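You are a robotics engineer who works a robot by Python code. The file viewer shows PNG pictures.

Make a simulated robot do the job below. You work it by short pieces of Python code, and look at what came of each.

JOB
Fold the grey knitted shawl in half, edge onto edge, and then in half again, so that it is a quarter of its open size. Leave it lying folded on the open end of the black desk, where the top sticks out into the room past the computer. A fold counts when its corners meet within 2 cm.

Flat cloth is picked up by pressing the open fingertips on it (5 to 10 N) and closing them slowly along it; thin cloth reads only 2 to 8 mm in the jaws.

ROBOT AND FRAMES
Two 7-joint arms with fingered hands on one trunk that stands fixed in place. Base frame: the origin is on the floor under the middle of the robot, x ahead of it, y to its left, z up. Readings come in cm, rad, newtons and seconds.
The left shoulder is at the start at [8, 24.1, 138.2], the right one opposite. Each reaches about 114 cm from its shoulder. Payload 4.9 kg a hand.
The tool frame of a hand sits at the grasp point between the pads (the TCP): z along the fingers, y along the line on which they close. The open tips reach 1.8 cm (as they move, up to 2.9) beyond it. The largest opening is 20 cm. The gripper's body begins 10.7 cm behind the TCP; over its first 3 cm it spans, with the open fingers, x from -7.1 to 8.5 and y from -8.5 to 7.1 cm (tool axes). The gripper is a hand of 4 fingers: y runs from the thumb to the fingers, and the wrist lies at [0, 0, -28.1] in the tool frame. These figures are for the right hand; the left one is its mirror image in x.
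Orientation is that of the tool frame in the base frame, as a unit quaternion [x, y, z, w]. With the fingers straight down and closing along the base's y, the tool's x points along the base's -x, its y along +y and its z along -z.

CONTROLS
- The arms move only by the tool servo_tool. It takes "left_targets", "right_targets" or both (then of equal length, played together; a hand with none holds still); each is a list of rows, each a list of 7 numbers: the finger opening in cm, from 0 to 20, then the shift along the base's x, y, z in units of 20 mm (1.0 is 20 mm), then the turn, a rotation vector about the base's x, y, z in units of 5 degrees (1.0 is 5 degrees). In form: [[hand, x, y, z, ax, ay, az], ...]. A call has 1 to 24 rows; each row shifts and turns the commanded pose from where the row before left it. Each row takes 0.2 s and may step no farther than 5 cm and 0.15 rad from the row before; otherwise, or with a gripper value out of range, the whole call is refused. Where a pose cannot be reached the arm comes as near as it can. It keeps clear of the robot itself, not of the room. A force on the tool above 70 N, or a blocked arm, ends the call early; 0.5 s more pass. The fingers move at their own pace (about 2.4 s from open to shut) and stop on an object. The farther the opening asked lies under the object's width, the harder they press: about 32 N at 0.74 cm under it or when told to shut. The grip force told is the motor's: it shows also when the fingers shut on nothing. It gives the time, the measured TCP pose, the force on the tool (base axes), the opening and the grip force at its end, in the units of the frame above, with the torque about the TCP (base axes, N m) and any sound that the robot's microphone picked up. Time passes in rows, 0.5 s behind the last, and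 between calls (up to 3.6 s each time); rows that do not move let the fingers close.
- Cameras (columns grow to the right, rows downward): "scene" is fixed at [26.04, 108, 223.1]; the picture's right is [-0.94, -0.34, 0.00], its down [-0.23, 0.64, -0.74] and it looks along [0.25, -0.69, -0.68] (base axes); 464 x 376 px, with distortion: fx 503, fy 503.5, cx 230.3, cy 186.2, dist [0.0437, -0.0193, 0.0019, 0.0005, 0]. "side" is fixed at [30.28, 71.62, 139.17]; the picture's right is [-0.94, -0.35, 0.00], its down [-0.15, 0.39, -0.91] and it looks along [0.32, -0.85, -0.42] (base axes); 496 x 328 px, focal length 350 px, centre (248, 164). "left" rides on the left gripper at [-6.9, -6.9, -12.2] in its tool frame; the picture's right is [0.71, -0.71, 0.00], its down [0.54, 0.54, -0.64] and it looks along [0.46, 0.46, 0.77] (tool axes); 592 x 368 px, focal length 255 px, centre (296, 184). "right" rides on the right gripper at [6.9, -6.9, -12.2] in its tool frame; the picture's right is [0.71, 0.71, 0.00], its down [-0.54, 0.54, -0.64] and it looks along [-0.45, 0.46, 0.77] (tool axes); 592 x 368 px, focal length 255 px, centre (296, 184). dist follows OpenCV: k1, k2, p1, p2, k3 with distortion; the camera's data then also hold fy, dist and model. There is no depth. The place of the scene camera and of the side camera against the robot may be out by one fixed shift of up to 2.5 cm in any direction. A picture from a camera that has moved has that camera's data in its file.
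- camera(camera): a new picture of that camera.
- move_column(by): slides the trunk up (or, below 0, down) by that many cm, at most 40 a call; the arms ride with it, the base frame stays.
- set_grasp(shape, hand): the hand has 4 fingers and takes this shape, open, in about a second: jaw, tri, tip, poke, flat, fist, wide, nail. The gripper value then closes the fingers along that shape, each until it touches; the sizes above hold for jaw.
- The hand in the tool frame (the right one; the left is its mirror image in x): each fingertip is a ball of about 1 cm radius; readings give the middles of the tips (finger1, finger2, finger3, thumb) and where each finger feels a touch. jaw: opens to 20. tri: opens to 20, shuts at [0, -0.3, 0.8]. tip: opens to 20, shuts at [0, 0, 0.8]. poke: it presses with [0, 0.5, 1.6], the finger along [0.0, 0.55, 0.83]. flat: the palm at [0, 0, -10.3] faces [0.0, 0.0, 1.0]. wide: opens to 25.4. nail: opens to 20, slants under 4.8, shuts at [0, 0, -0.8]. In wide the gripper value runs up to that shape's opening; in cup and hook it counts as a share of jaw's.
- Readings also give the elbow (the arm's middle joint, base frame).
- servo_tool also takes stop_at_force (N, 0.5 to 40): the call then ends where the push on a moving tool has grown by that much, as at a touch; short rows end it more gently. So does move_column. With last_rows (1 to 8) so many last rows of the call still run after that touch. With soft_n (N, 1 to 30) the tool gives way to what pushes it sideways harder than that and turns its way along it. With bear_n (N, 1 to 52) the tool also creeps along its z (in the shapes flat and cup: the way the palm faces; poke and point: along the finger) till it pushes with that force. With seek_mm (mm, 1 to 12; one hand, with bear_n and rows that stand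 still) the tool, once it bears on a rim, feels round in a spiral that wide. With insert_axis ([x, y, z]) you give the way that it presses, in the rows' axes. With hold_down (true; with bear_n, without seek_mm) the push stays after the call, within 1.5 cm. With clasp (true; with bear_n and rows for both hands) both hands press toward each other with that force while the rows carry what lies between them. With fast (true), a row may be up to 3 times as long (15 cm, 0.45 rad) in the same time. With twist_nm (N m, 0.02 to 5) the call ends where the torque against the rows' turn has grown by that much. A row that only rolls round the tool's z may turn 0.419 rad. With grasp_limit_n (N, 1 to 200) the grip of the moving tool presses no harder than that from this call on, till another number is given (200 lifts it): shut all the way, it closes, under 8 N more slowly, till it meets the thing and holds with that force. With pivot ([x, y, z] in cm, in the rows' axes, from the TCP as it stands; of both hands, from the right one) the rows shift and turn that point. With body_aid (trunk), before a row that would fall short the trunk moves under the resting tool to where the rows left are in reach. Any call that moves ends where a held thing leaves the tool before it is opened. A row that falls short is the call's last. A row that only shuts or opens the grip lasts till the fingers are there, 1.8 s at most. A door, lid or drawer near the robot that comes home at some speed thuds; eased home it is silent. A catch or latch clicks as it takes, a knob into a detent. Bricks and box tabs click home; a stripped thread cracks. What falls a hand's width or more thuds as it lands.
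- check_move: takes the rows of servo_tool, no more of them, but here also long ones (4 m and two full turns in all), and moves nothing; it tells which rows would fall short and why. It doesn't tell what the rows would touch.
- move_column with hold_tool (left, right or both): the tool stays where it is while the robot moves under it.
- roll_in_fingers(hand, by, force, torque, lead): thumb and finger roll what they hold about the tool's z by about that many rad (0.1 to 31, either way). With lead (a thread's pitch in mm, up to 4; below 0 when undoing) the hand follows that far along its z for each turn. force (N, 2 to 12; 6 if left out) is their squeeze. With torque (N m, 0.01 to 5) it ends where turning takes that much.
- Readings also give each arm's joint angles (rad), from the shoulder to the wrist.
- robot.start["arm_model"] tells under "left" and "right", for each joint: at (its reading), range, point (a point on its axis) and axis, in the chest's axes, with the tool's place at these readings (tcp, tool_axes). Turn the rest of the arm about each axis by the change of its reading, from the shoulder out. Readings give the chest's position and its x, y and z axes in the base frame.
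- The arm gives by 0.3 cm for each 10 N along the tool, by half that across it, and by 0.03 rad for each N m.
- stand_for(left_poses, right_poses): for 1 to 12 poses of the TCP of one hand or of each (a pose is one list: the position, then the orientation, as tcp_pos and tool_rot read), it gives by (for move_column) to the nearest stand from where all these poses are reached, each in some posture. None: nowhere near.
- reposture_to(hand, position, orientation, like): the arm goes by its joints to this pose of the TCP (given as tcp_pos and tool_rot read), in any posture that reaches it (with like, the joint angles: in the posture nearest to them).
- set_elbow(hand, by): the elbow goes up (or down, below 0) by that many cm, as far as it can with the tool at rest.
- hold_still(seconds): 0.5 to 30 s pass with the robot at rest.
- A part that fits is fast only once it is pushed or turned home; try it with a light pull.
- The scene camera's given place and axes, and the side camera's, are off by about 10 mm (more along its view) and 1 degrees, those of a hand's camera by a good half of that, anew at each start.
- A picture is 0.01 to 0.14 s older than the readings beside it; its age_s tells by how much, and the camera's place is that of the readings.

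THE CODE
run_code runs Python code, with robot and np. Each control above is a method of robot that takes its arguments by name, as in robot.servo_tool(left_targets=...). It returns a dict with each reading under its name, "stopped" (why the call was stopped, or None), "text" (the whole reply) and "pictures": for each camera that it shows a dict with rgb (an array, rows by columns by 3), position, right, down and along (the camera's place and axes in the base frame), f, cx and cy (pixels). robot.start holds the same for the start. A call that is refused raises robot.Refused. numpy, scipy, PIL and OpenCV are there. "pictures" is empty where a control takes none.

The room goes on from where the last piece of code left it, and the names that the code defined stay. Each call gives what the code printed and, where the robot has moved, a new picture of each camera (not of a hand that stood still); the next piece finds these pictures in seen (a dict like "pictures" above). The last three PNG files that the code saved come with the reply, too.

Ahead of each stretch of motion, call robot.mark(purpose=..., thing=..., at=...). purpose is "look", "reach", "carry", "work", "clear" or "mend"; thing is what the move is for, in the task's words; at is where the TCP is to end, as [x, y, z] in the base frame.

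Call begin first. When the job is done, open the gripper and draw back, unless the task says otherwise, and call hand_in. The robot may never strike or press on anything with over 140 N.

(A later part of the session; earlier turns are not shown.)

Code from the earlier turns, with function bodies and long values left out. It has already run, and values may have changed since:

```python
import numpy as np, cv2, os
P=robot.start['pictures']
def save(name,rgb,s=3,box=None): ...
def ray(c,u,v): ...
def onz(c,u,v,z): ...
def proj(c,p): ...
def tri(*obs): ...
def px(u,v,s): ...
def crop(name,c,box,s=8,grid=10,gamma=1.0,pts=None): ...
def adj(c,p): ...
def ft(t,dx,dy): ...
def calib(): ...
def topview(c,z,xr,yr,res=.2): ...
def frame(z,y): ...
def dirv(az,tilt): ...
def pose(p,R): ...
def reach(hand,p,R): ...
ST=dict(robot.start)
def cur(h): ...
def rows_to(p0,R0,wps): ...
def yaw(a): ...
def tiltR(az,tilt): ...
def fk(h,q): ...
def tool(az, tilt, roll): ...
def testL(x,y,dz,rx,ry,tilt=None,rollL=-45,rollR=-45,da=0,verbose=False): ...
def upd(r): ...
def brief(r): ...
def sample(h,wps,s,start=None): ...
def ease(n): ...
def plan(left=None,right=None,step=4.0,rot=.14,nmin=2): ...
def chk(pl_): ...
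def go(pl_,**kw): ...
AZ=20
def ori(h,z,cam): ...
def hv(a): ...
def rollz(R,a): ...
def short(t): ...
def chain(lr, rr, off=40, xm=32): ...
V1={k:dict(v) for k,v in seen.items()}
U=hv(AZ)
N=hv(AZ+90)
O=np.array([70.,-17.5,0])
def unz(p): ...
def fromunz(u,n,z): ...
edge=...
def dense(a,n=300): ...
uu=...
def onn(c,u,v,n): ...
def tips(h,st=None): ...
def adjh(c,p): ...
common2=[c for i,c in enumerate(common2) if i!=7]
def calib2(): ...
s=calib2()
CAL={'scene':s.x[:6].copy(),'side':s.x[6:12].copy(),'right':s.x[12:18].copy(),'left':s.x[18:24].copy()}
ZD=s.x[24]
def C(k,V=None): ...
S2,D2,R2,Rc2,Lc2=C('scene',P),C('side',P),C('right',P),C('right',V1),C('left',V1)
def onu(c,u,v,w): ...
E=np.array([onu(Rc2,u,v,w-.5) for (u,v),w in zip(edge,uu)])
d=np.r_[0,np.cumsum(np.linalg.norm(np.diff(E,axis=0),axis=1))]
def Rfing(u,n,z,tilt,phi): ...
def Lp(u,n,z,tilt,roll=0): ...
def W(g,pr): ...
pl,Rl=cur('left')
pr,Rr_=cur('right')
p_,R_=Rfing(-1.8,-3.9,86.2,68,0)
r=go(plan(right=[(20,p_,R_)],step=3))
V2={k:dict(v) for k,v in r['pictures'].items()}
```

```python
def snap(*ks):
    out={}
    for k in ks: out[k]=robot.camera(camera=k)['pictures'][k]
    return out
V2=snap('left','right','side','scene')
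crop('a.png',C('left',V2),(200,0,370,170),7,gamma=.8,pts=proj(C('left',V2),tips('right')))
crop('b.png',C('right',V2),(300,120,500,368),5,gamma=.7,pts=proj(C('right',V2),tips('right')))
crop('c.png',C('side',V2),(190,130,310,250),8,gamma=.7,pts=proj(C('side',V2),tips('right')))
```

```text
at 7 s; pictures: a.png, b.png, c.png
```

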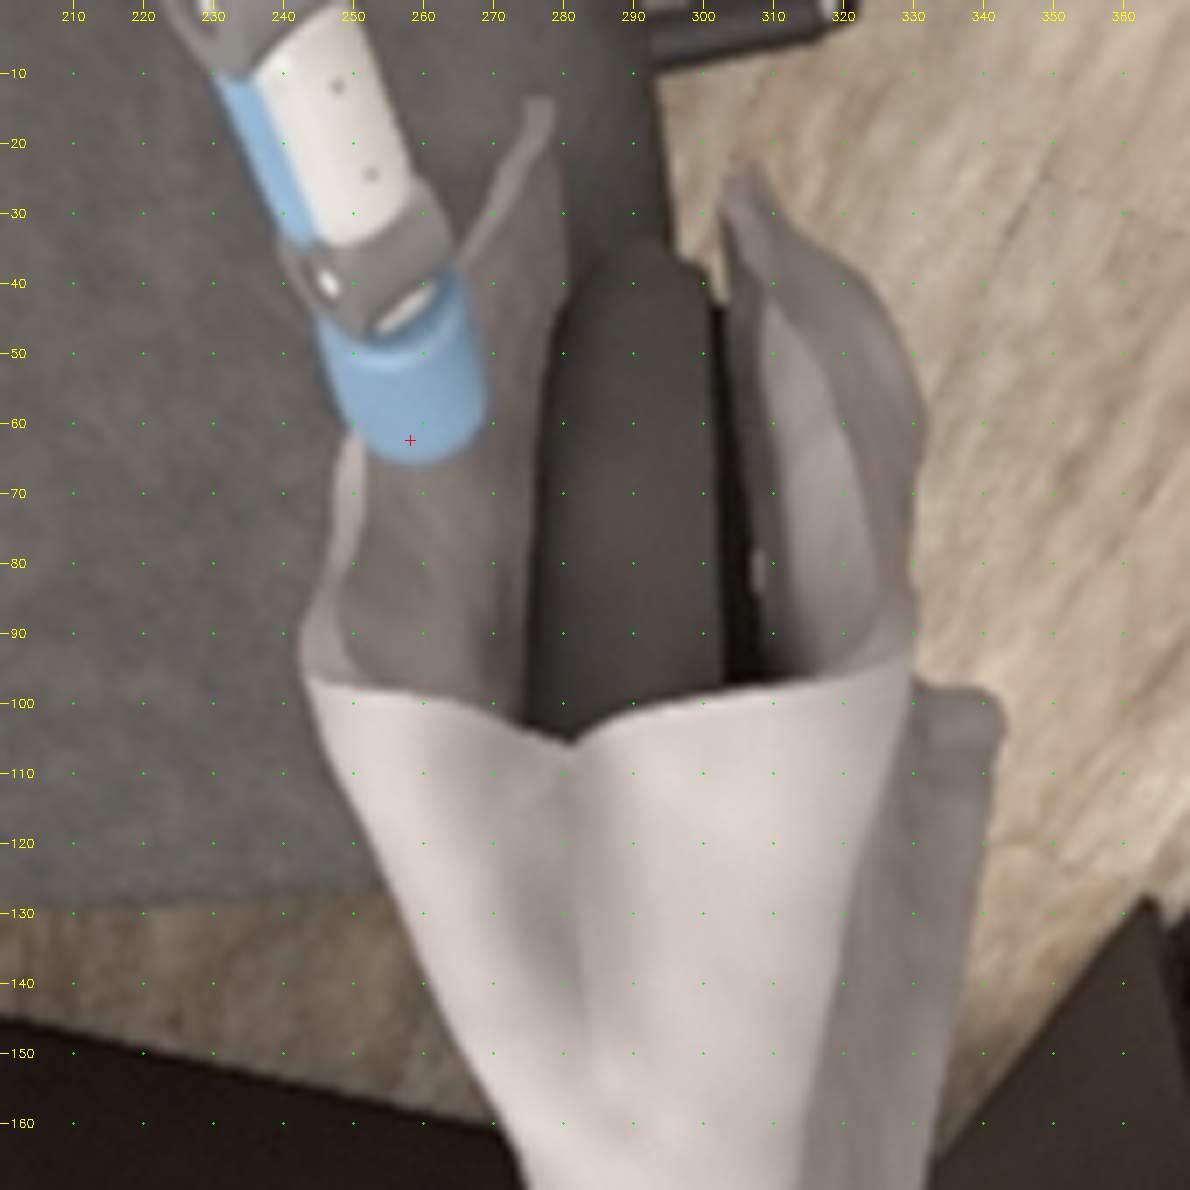

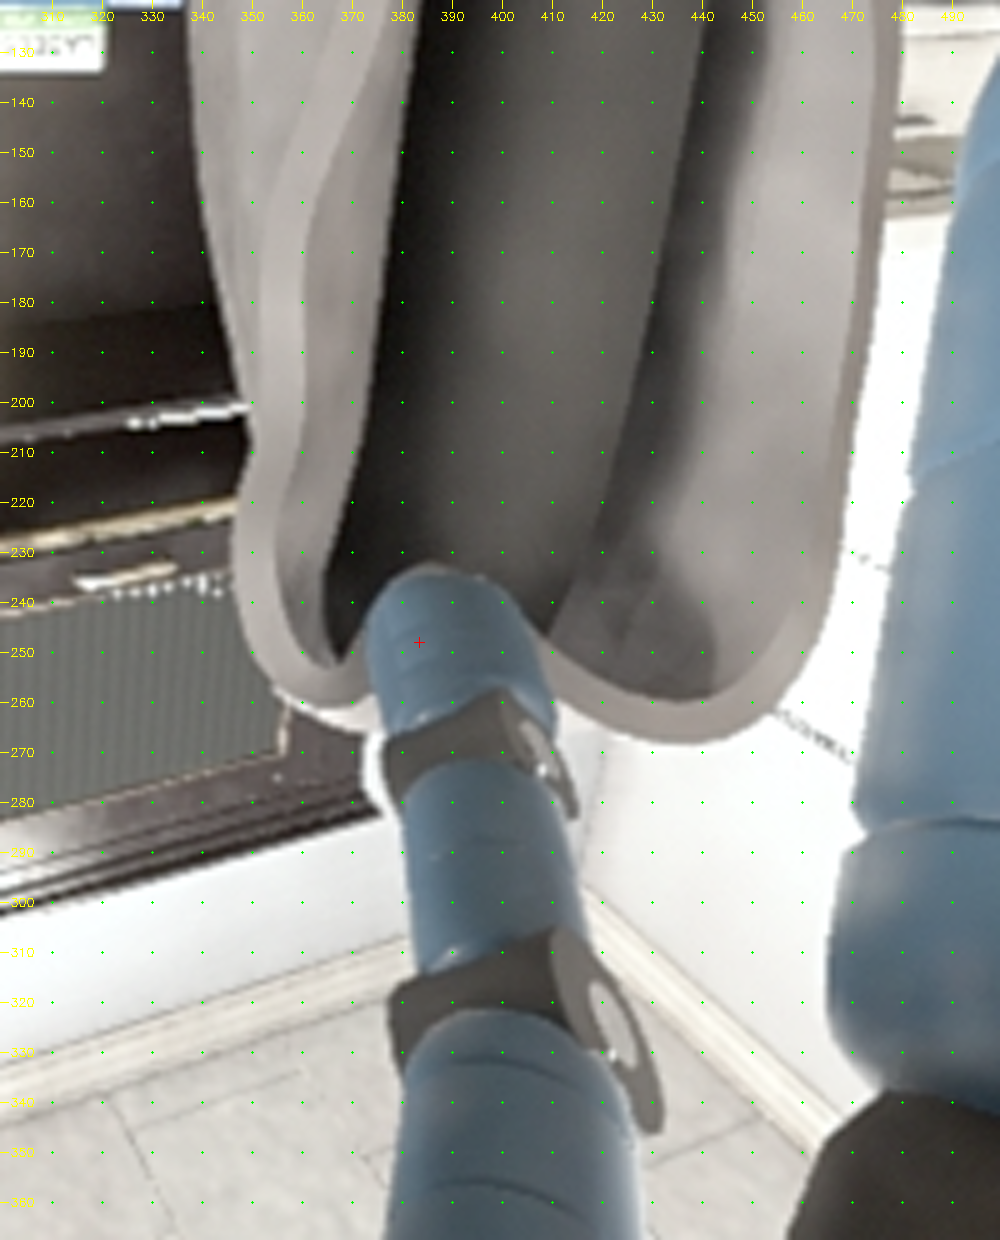

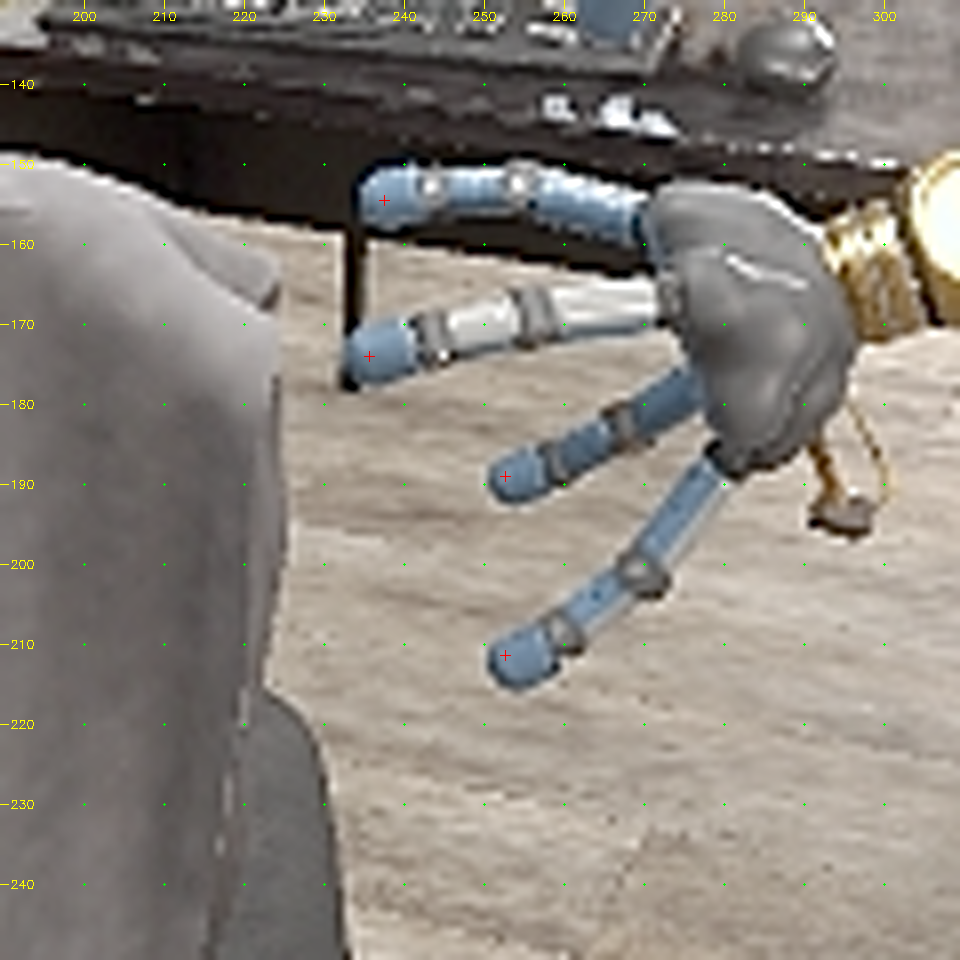

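```python
p_,R_=Rfing(3.3,-3.9,86.2,68,0)
robot.mark(purpose='reach',thing='grey knitted shawl',at=[float(v) for v in p_])
r=go(plan(right=[(20,p_,R_)],step=1.5),stop_at_force=3)
print(unz(tips('right')[1]))
if not r['stopped']:
    wp=[W(20,Rfing(3.3,-3.85,89,68,8)),W(20,Rfing(2.9,-3.2,92,68,36)),W(20,Rfing(2.0,-2,94.8,68,66)),W(20,Rfing(1.3,-.8,96.8,68,90))]
    robot.mark(purpose='work',thing='grey knitted shawl',at=[float(v) for v in wp[-1][1]])
    r=go(plan(right=wp,step=2.5,rot=.13))
    print(unz(tips('right')[1]))
V3=snap('left','right','side','scene')
crop('a.png',C('left',V3),(190,0,400,210),5,gamma=.8,pts=proj(C('left',V3),tips('right')))
crop('c.png',C('side',V3),(150,110,310,290),6,gamma=.7,pts=proj(C('side',V3),tips('right')))
save('b.png',V3['right']['rgb'],2)
```

```text
stopped: None t 9.1
left [64.92, -18.77, 106.99] F [0.2, 0.4, 0.0] w 13.91 grip 0.0 q [-1.445, 1.248, 1.288, 1.559, -1.312, -1.585, -0.473] elb [17.25, -17.61, 125.08]
right [73.63, -28.49, 79.28] F [-0.8, -0.6, 0.3] w 19.97 grip 0.1 q [1.524, 0.742, -2.063, 1.651, -0.115, -0.169, 0.035] elb [13.12, -52.44, 103.92]
right joints allow a turn about the tool's z of: [4.538, -4.712] | trunk travel left (down, up): [-40.0, 44.0] | chest position: [0.42, -0.44, 138.14]
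[ 3.25 -3.94 86.15]
stopped: None t 13.5
left [64.92, -18.78, 106.98] F [-0.9, -0.7, 0.3] w 13.91 grip 0.1 q [-1.443, 1.246, 1.29, 1.555, -1.312, -1.583, -0.471] elb [17.44, -17.88, 125.0]
right [65.62, -11.84, 89.93] F [-0.8, 0.2, -0.2] w 19.96 grip 0.1 q [1.806, 0.506, -2.3, 2.101, -0.079, -0.613, 1.265] elb [6.34, -43.53, 97.73]
right joints allow a turn about the tool's z of: [1.745, -5.934] | trunk travel left (down, up): [-40.0, 44.0] | chest position: [0.51, -0.3, 138.13]
[ 1.6  -0.95 96.86]
at 14 s; pictures: scene, right, side, a.png, c.png, b.png
```

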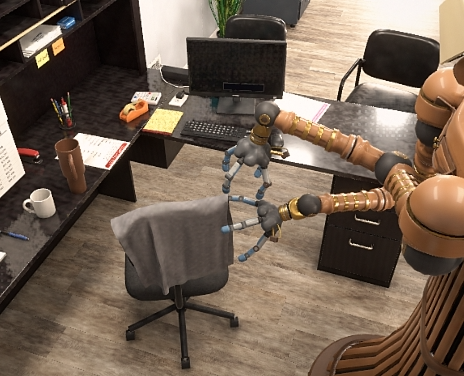

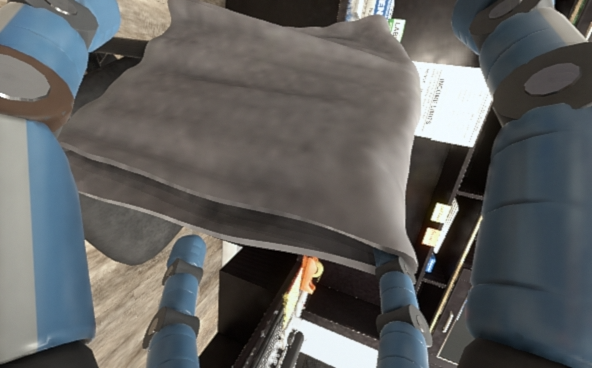

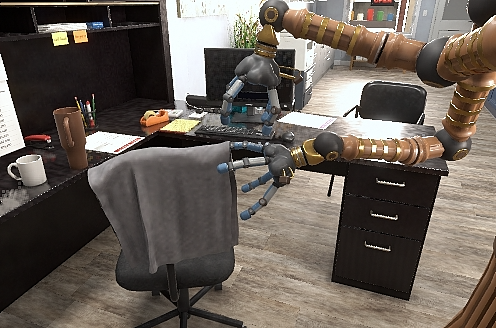

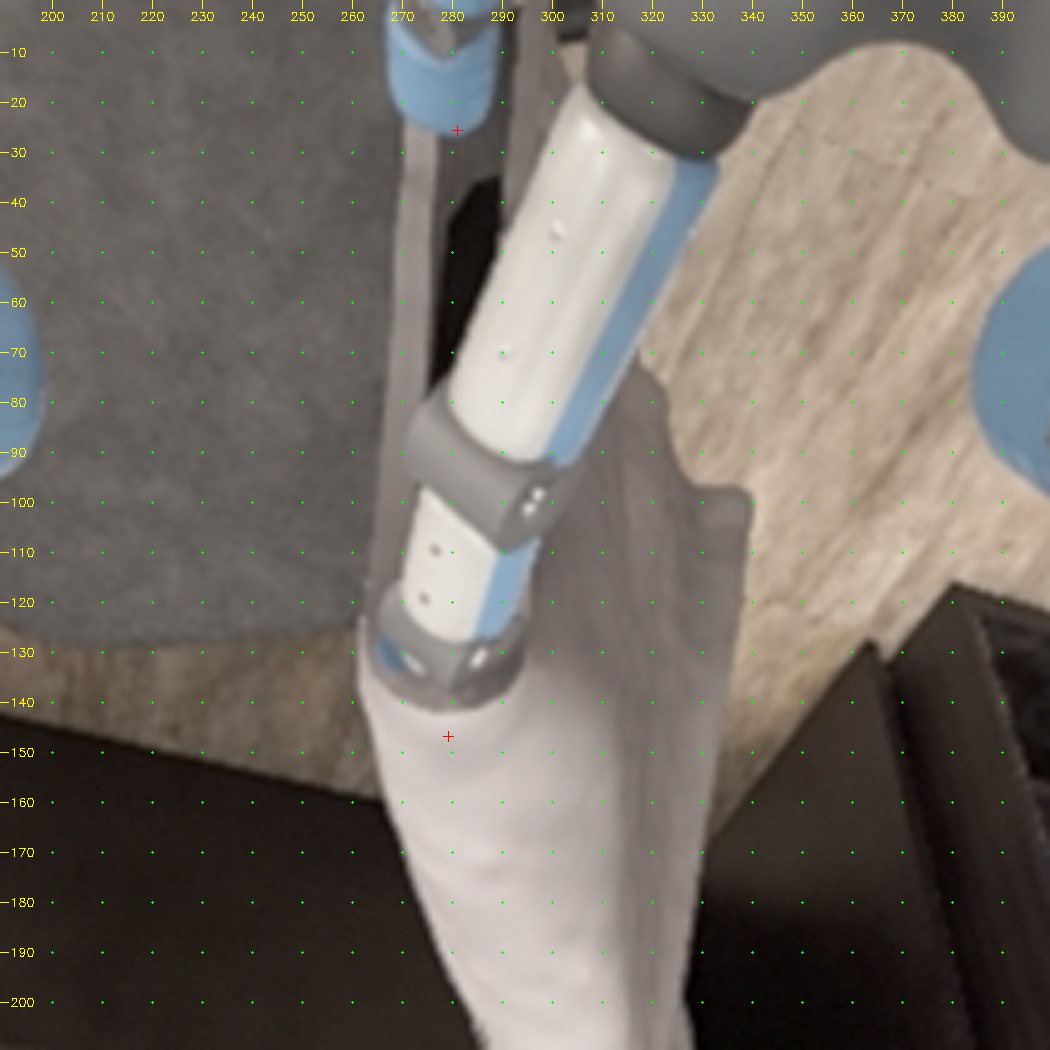

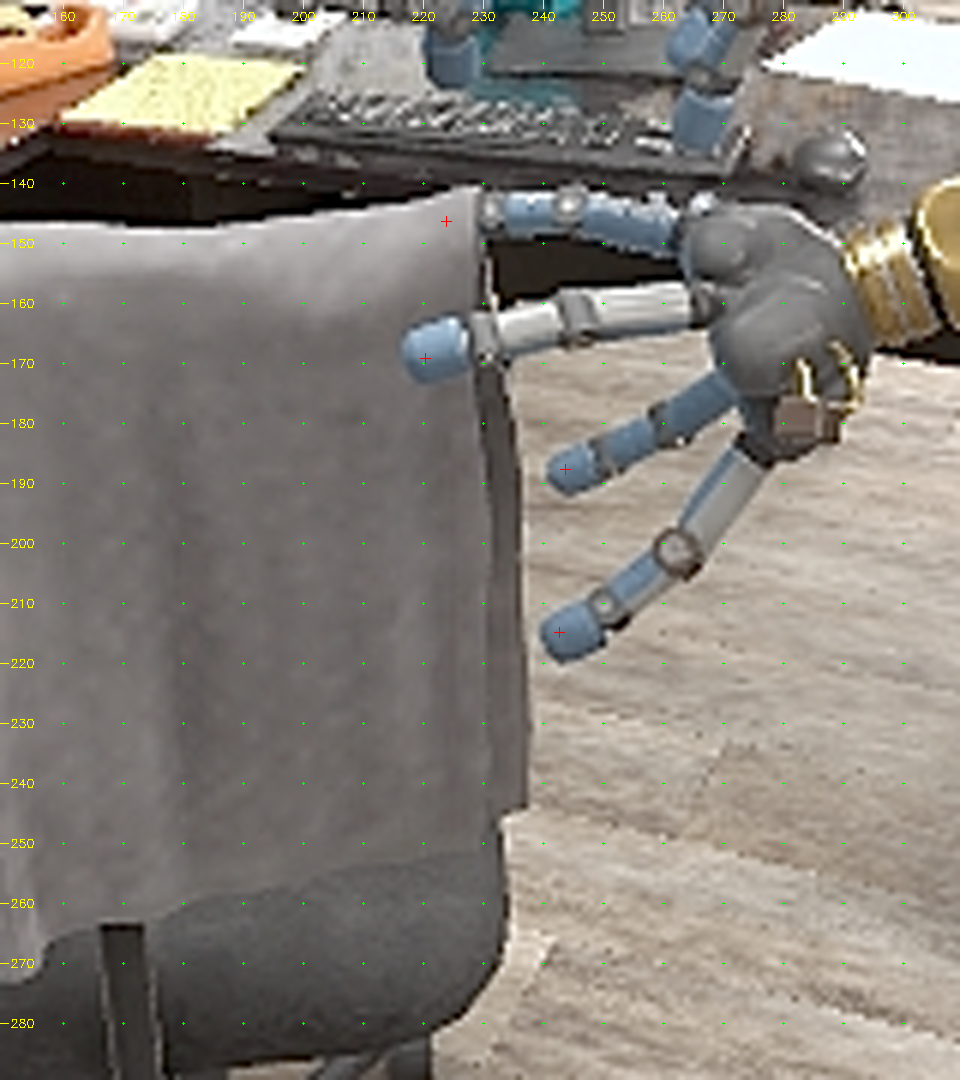

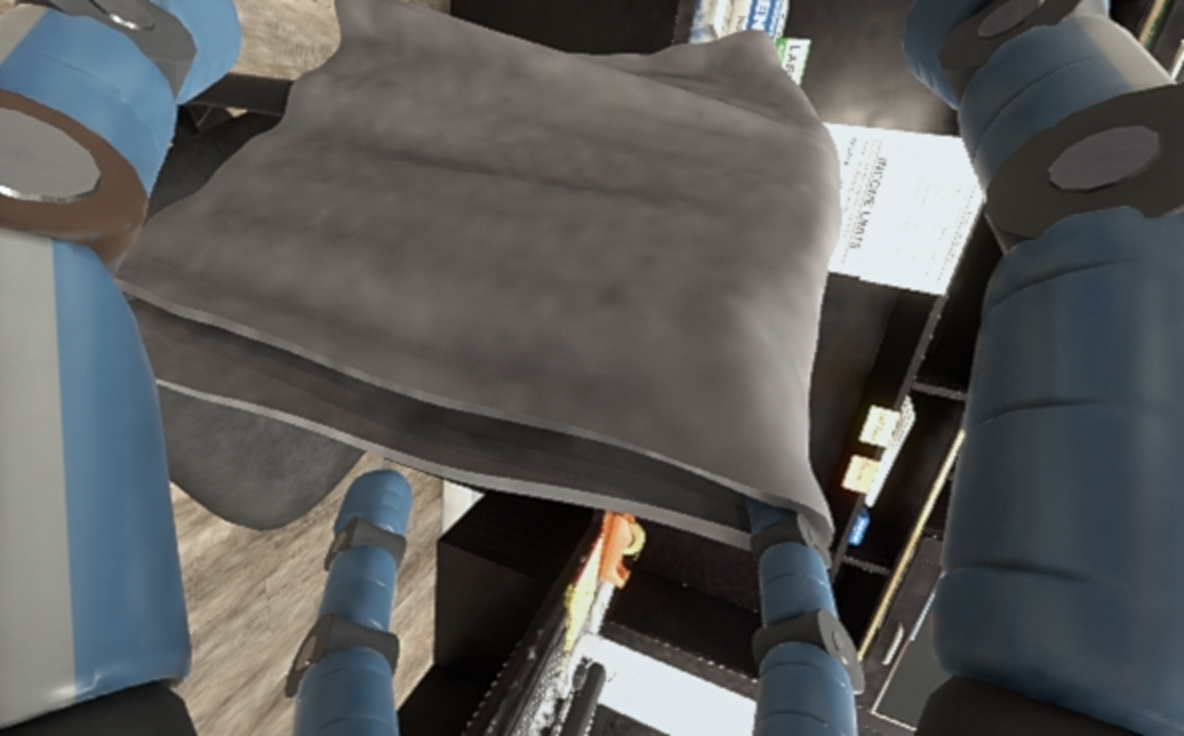

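```python
crop('a.png',C('scene',V3),(190,185,270,295),10,gamma=.8)
crop('b.png',C('side',V3),(205,215,255,275),14,gamma=.8)
c=C('side',V3)
for n in(0,1.5,3):print('back',onn(c,231,251.3,n))
for n in(-1.5,-2.5,-3.5):print('front',onn(c,237.3,244,n))
print('apex',onn(c,229,140.5,-1))
print([onn(c,u,v,-.5) for u,v in[(220,142),(210,144),(200,146),(190,147.5),(170,146.5)]])
```

```text
back [-0.01  0.   57.88]
back [-0.11  1.5  59.09]
back [-0.2   3.   60.31]
front [-2.17 -1.5  59.87]
front [-2.13 -2.5  59.1 ]
front [-2.09 -3.5  58.32]
apex [ 0.02 -1.   98.79]
[array([ 2.71, -0.5 , 98.48]), array([ 5.75, -0.5 , 97.81]), array([ 8.8 , -0.5 , 97.13]), array([11.86, -0.5 , 96.62]), array([17.9, -0.5, 96.9])]
at 14 s; pictures: a.png, b.png
```

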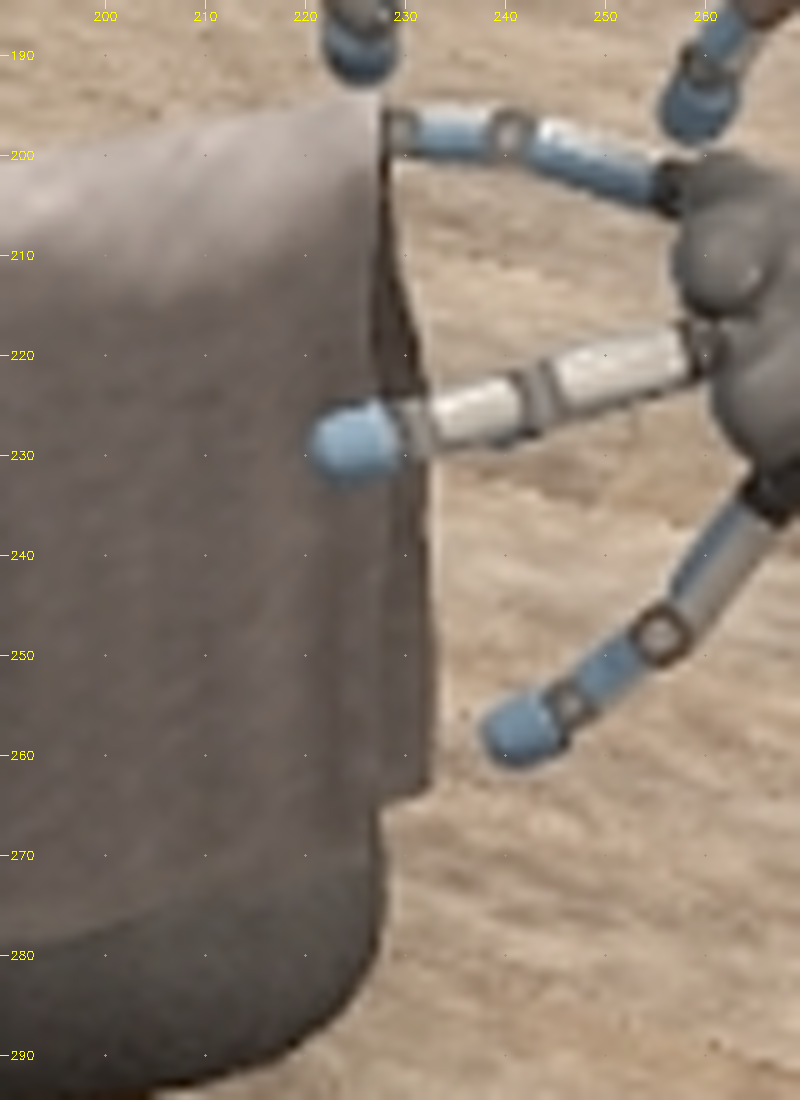

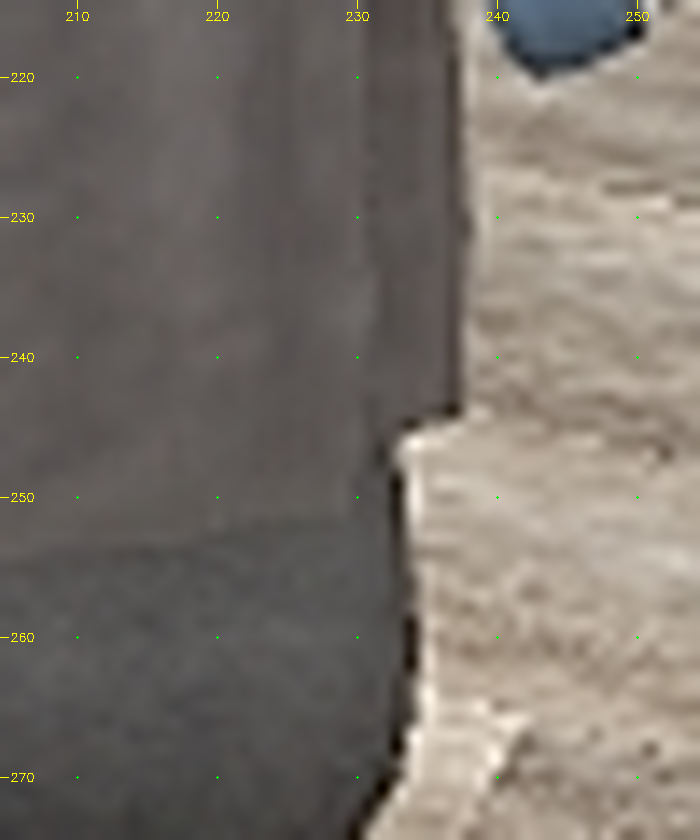

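```python
Sc,Dc,Rk,Lk=[C(k,V3) for k in('scene','side','right','left')]
for o in [[(Dc,230.3,251),(Sc,227,270)],[(Dc,230.3,251),(Sc,227,270),(Rk,58.5,139)],[(Dc,237.3,244),(Sc,232.3,263.3)]]:
    p,e=tri(*o);print(unz(p),e)
for n in(-1,-2,-3,-4):
    q=onn(Dc,237.3,244,n);print(n,q,proj(Rk,fromunz(*q)),proj(Lk,fromunz(*q)))
for n in(0,1,2,3):
    q=onn(Dc,230.3,251,n);print(n,q,proj(Rk,fromunz(*q)),proj(Lk,fromunz(*q)))
crop('a.png',Rk,(30,100,160,230),8,gamma=.8)
crop('b.png',Rk,(340,200,440,330),8,gamma=.8,pts=proj(Rk,tips('right')))
```

```text
[ 0.23  0.34 58.3 ] [0.03, 0.03]
[ 0.36  1.57 59.7 ] [0.39, 0.18, 0.46]
[-2.09 -2.54 59.1 ] [0.03, 0.03]
-1 [-2.19 -1.   60.26] [ 46.29 170.57] [285.54 -17.73]
-2 [-2.15 -2.   59.49] [ 47.6  175.77] [280.1  -19.02]
-3 [-2.11 -3.   58.71] [ 48.83 180.66] [274.77 -20.29]
-4 [-2.07 -4.   57.93] [ 49.99 185.28] [269.55 -21.53]
0 [ 0.23  0.   58.01] [ 50.72 148.24] [291.4   -6.39]
1 [ 0.17  1.   58.81] [ 49.48 142.52] [296.64  -5.14]
2 [ 0.1   2.   59.62] [ 48.16 136.43] [301.99  -3.86]
3 [ 0.04  3.   60.43] [ 46.76 129.95] [307.46  -2.55]
at 14 s; pictures: a.png, b.png
```

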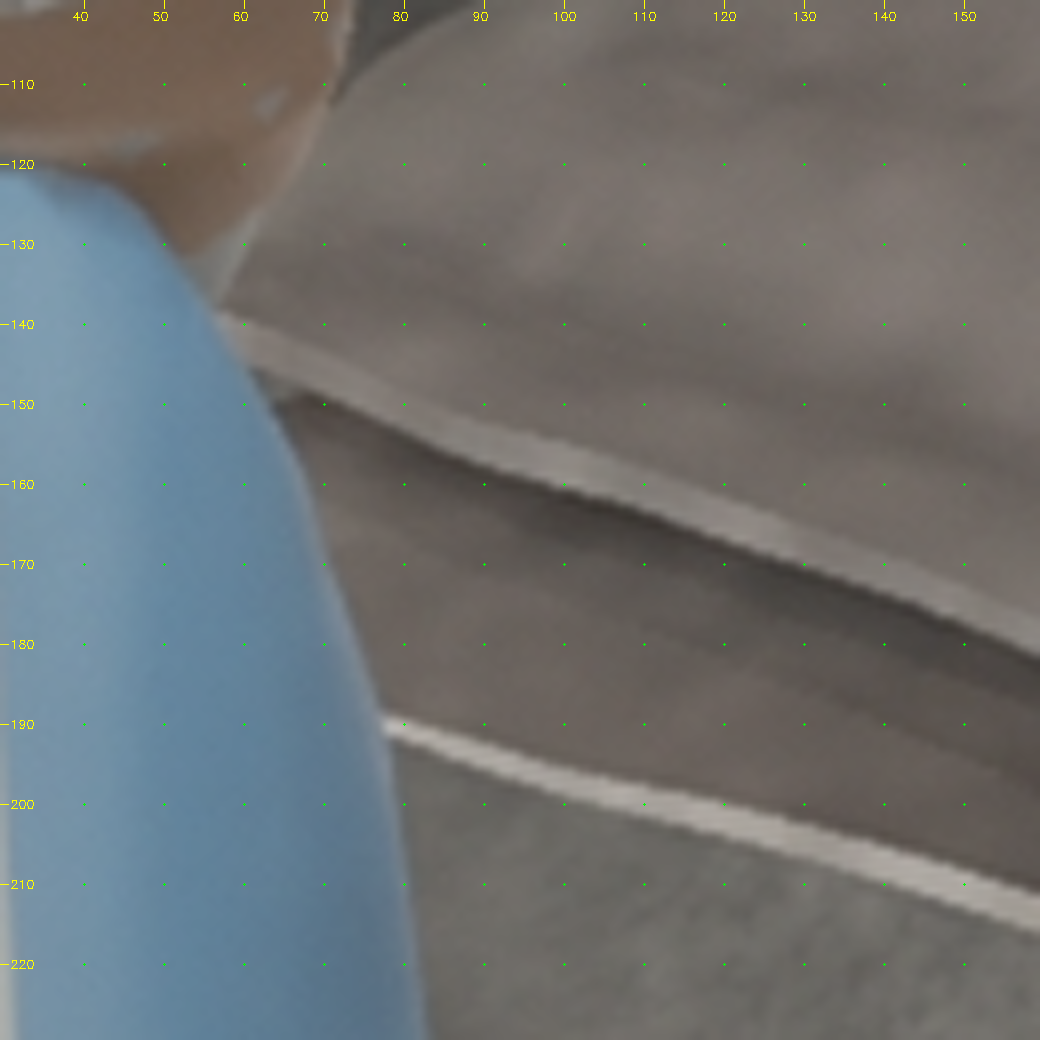

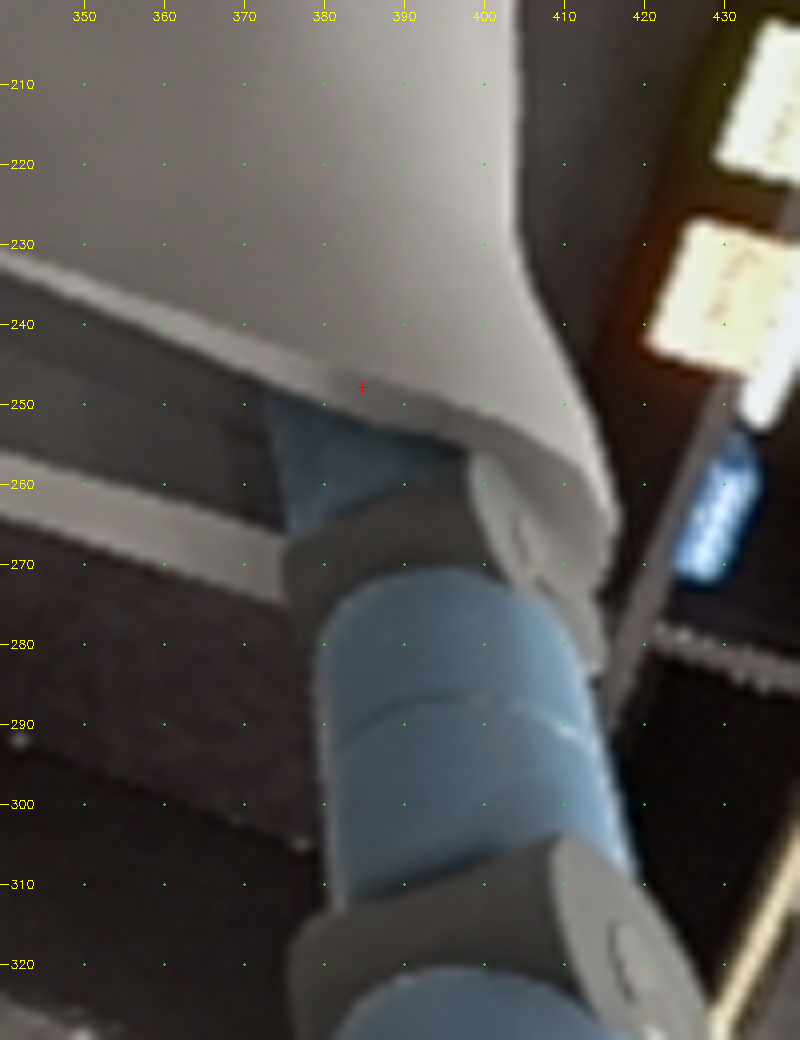

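```python
pL,RL=Lp(4.2,-.55,97.2,-2)
robot.mark(purpose='reach',thing='grey knitted shawl',at=[float(v) for v in pL])
pp=plan(left=[W(10.5,Lp(3.4,-.5,105.5,2)),(10,pL,RL)],right=[W(20,Rfing(1.5,-.8,97.4,68,90)),W(20,Rfing(1.5,-.7,97.8,68,90))],step=2.2)
print(short(chk(pp)[1]))
r=go(pp)
print([unz(t) for t in tips('left')],unz(tips('right')[1]))
V4=snap('left','right','side','scene')
crop('a.png',C('left',V4),(150,40,450,368),3,gamma=.8,pts=proj(C('left',V4),tips('left')))
crop('c.png',C('side',V4),(170,80,290,200),8,gamma=.7,pts=proj(C('side',V4),tips('left')))
crop('b.png',C('right',V4),(300,100,500,330),5,gamma=.8,pts=proj(C('right',V4),tips('left')))
```

```text
every row is in reach
stopped: None t 16.8
left [74.25, -16.61, 97.3] F [0.4, -0.6, -0.3] w 9.86 grip 0.1 q [-1.037, 1.302, 1.405, 1.037, -1.241, -1.602, -0.405] elb [33.16, -10.94, 126.58]
right [65.61, -11.72, 91.23] F [-0.4, 0.4, -0.6] w 19.97 grip 0.0 q [1.592, 0.646, -2.231, 2.129, -0.229, -0.665, 1.578] elb [10.52, -48.92, 100.67]
left joints allow a turn about the tool's z of: [2.618, -3.316] | right joints allow a turn about the tool's z of: [1.745, -5.934] | trunk travel left (down, up): [-40.0, 44.0] | chest position: [0.49, -0.35, 138.17]
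[array([ 0.14, -4.88, 96.58]), array([ 8.47, -4.7 , 96.21]), array([ 8.35,  3.63, 96.32]), array([-0.03,  3.63, 96.57])] [ 1.51 -0.81 98.08]
at 17 s; pictures: scene, right, left, side, a.png, c.png, b.png
```

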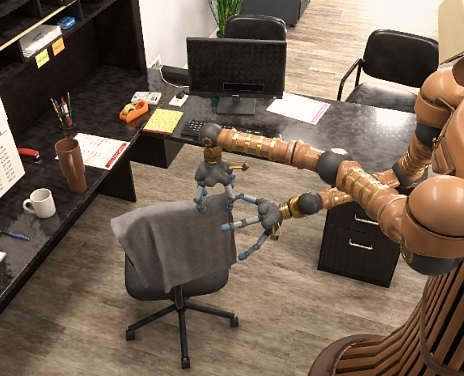

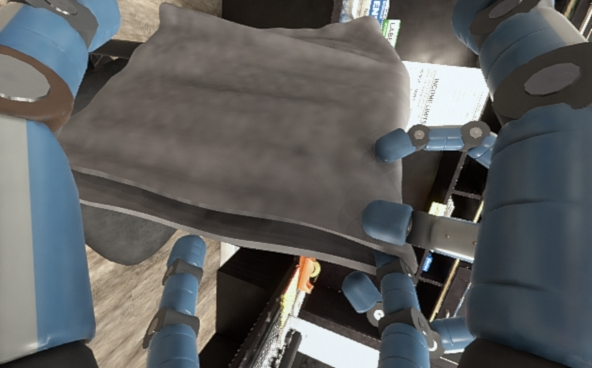

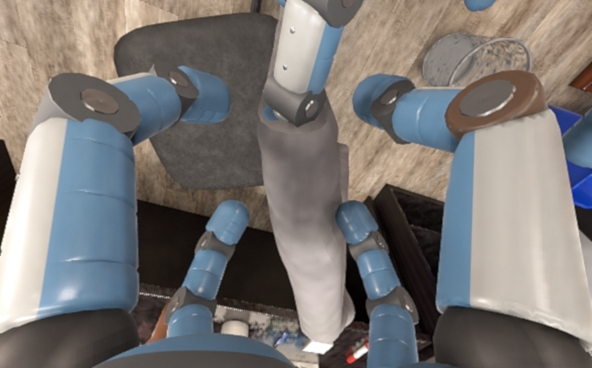

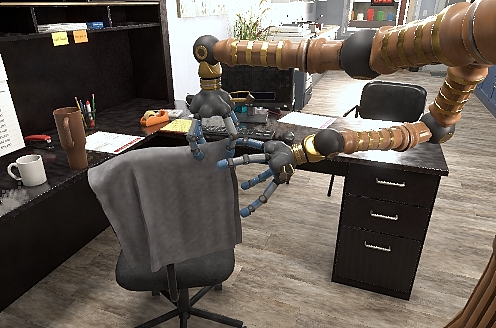

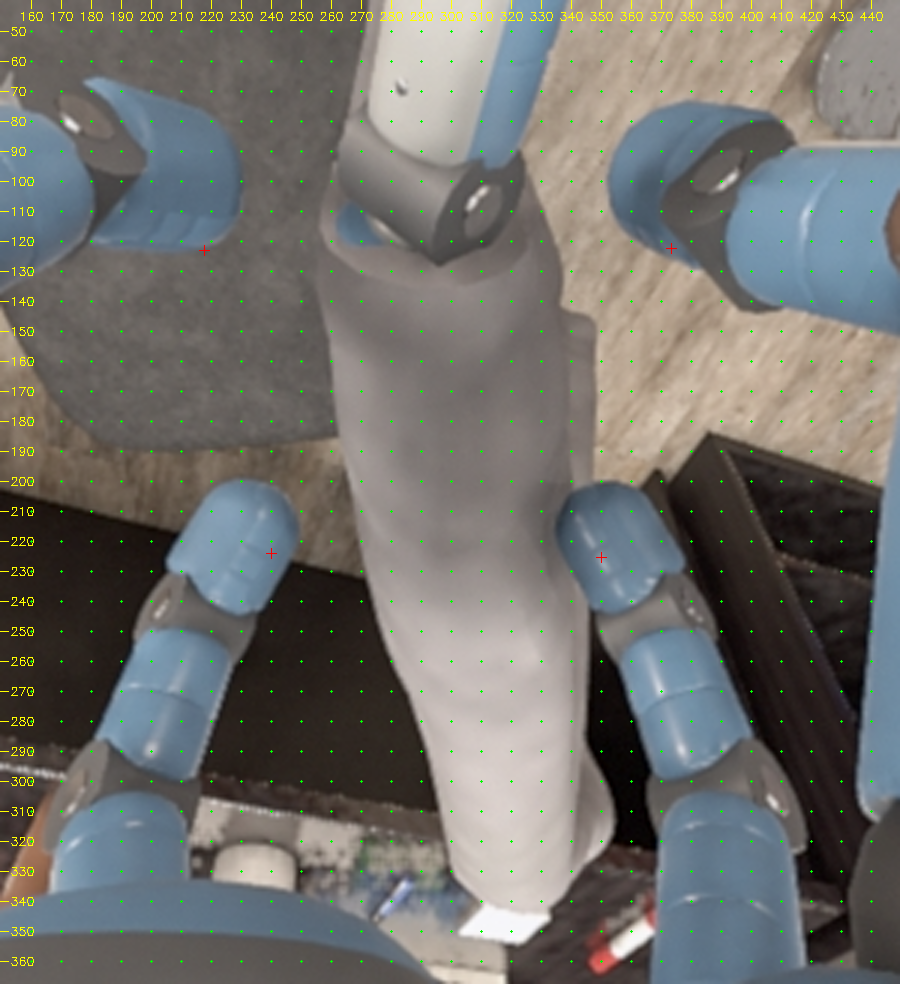

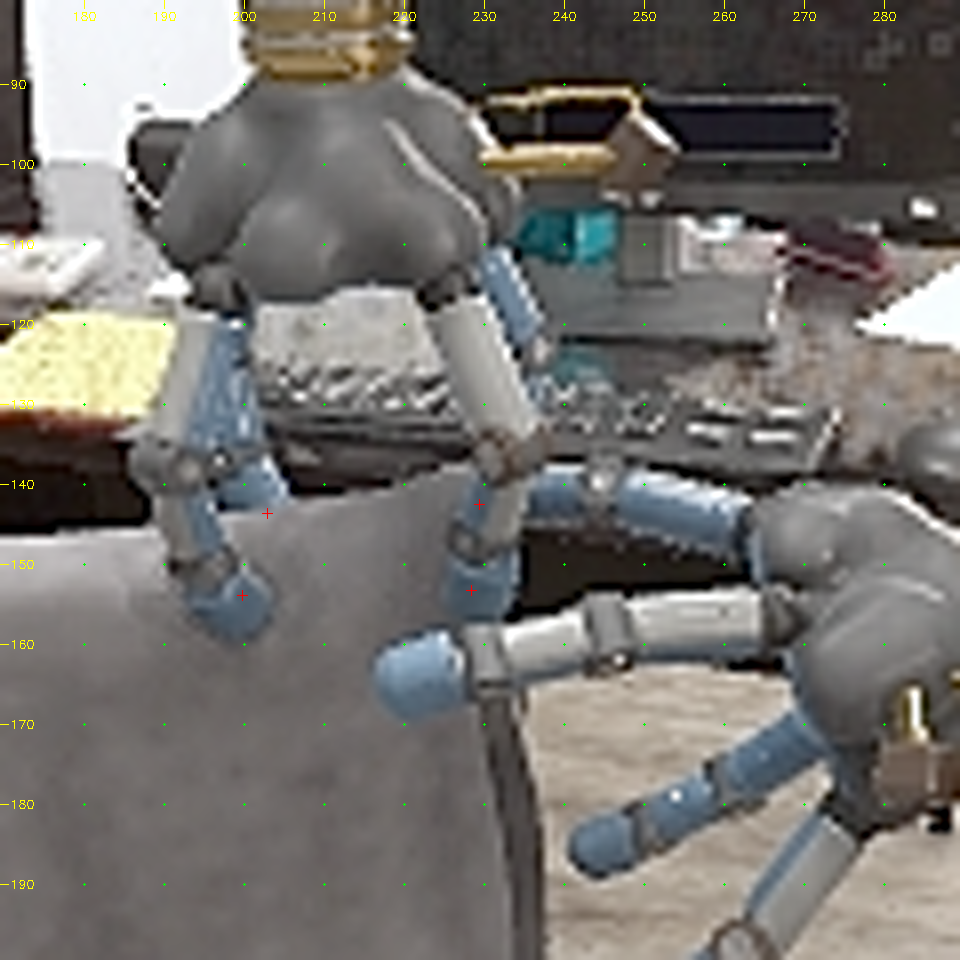

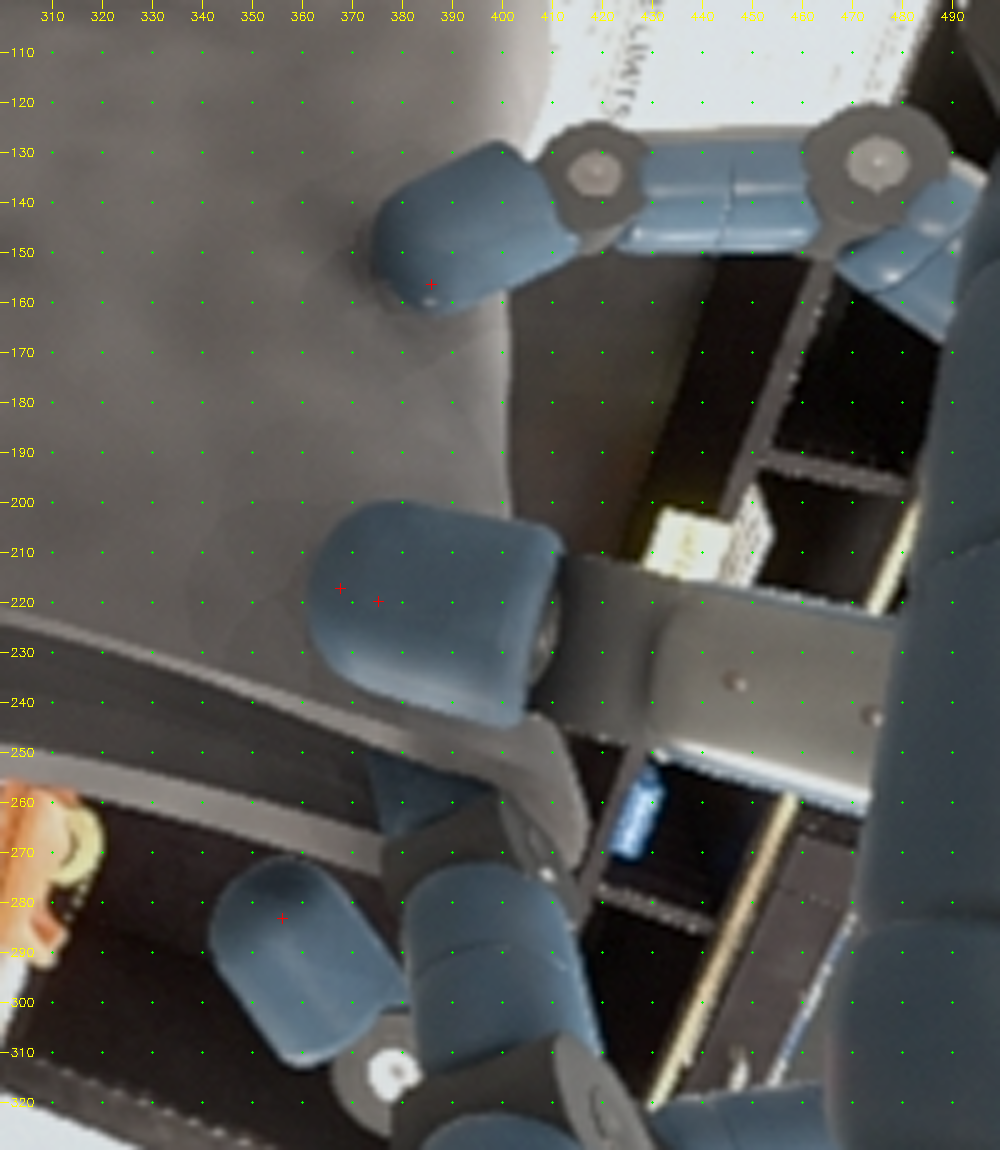

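```python
gs=[8.5,7,5.5,4.2,2.9,1.5,0,0,0]
du=[-.25,-.25,-.2,0,0,0,0,0,0]
rb=[0,0,.3,.7,1.0,1.3,1.3,.9,.4]
Lr=[[g]+[float(v) for v in (a*U+(.05 if a else 0)*N)/2]+[0,0,0] for g,a in zip(gs,du)]
Rw=[[20]+[float(v) for v in -b*U/2]+[0,0,0] for b in rb]
robot.mark(purpose='reach',thing='grey knitted shawl',at=[float(v) for v in fromunz(3.5,-.4,97.3)])
r=go({'left_targets':Lr,'right_targets':Rw},grasp_limit_n=18)
print(r['left_fingertips'])
V5=snap('left','right','side','scene')
crop('a.png',C('left',V5),(150,40,450,368),3,gamma=.8)
crop('c.png',C('side',V5),(170,100,290,270),6,gamma=.7)
crop('b.png',C('right',V5),(250,80,480,300),5,gamma=.8)
```

```text
stopped: None t 19.3
left [73.29, -16.77, 97.3] F [-0.4, -0.4, -0.1] w 0.29 grip 0.1 q [-1.061, 1.295, 1.407, 1.072, -1.236, -1.607, -0.415] elb [32.68, -11.59, 126.67]
right [60.04, -13.71, 91.06] F [-0.6, 0.6, 0.1] w 19.95 grip 0.1 q [1.599, 0.829, -2.381, 2.227, -0.44, -0.702, 1.883] elb [10.19, -54.58, 105.84]
left joints allow a turn about the tool's z of: [2.618, -3.316] | right joints allow a turn about the tool's z of: [1.396, -5.76] | trunk travel left (down, up): [-40.0, 44.0] | chest position: [0.43, -0.39, 138.12]
[[-1.44, 0.05, 0.91], [0.05, 1.48, 0.92], [1.35, -0.02, 0.98], [0.0, -1.11, 0.94]]
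at 20 s; pictures: scene, right, left, side, a.png, c.png, b.png
```

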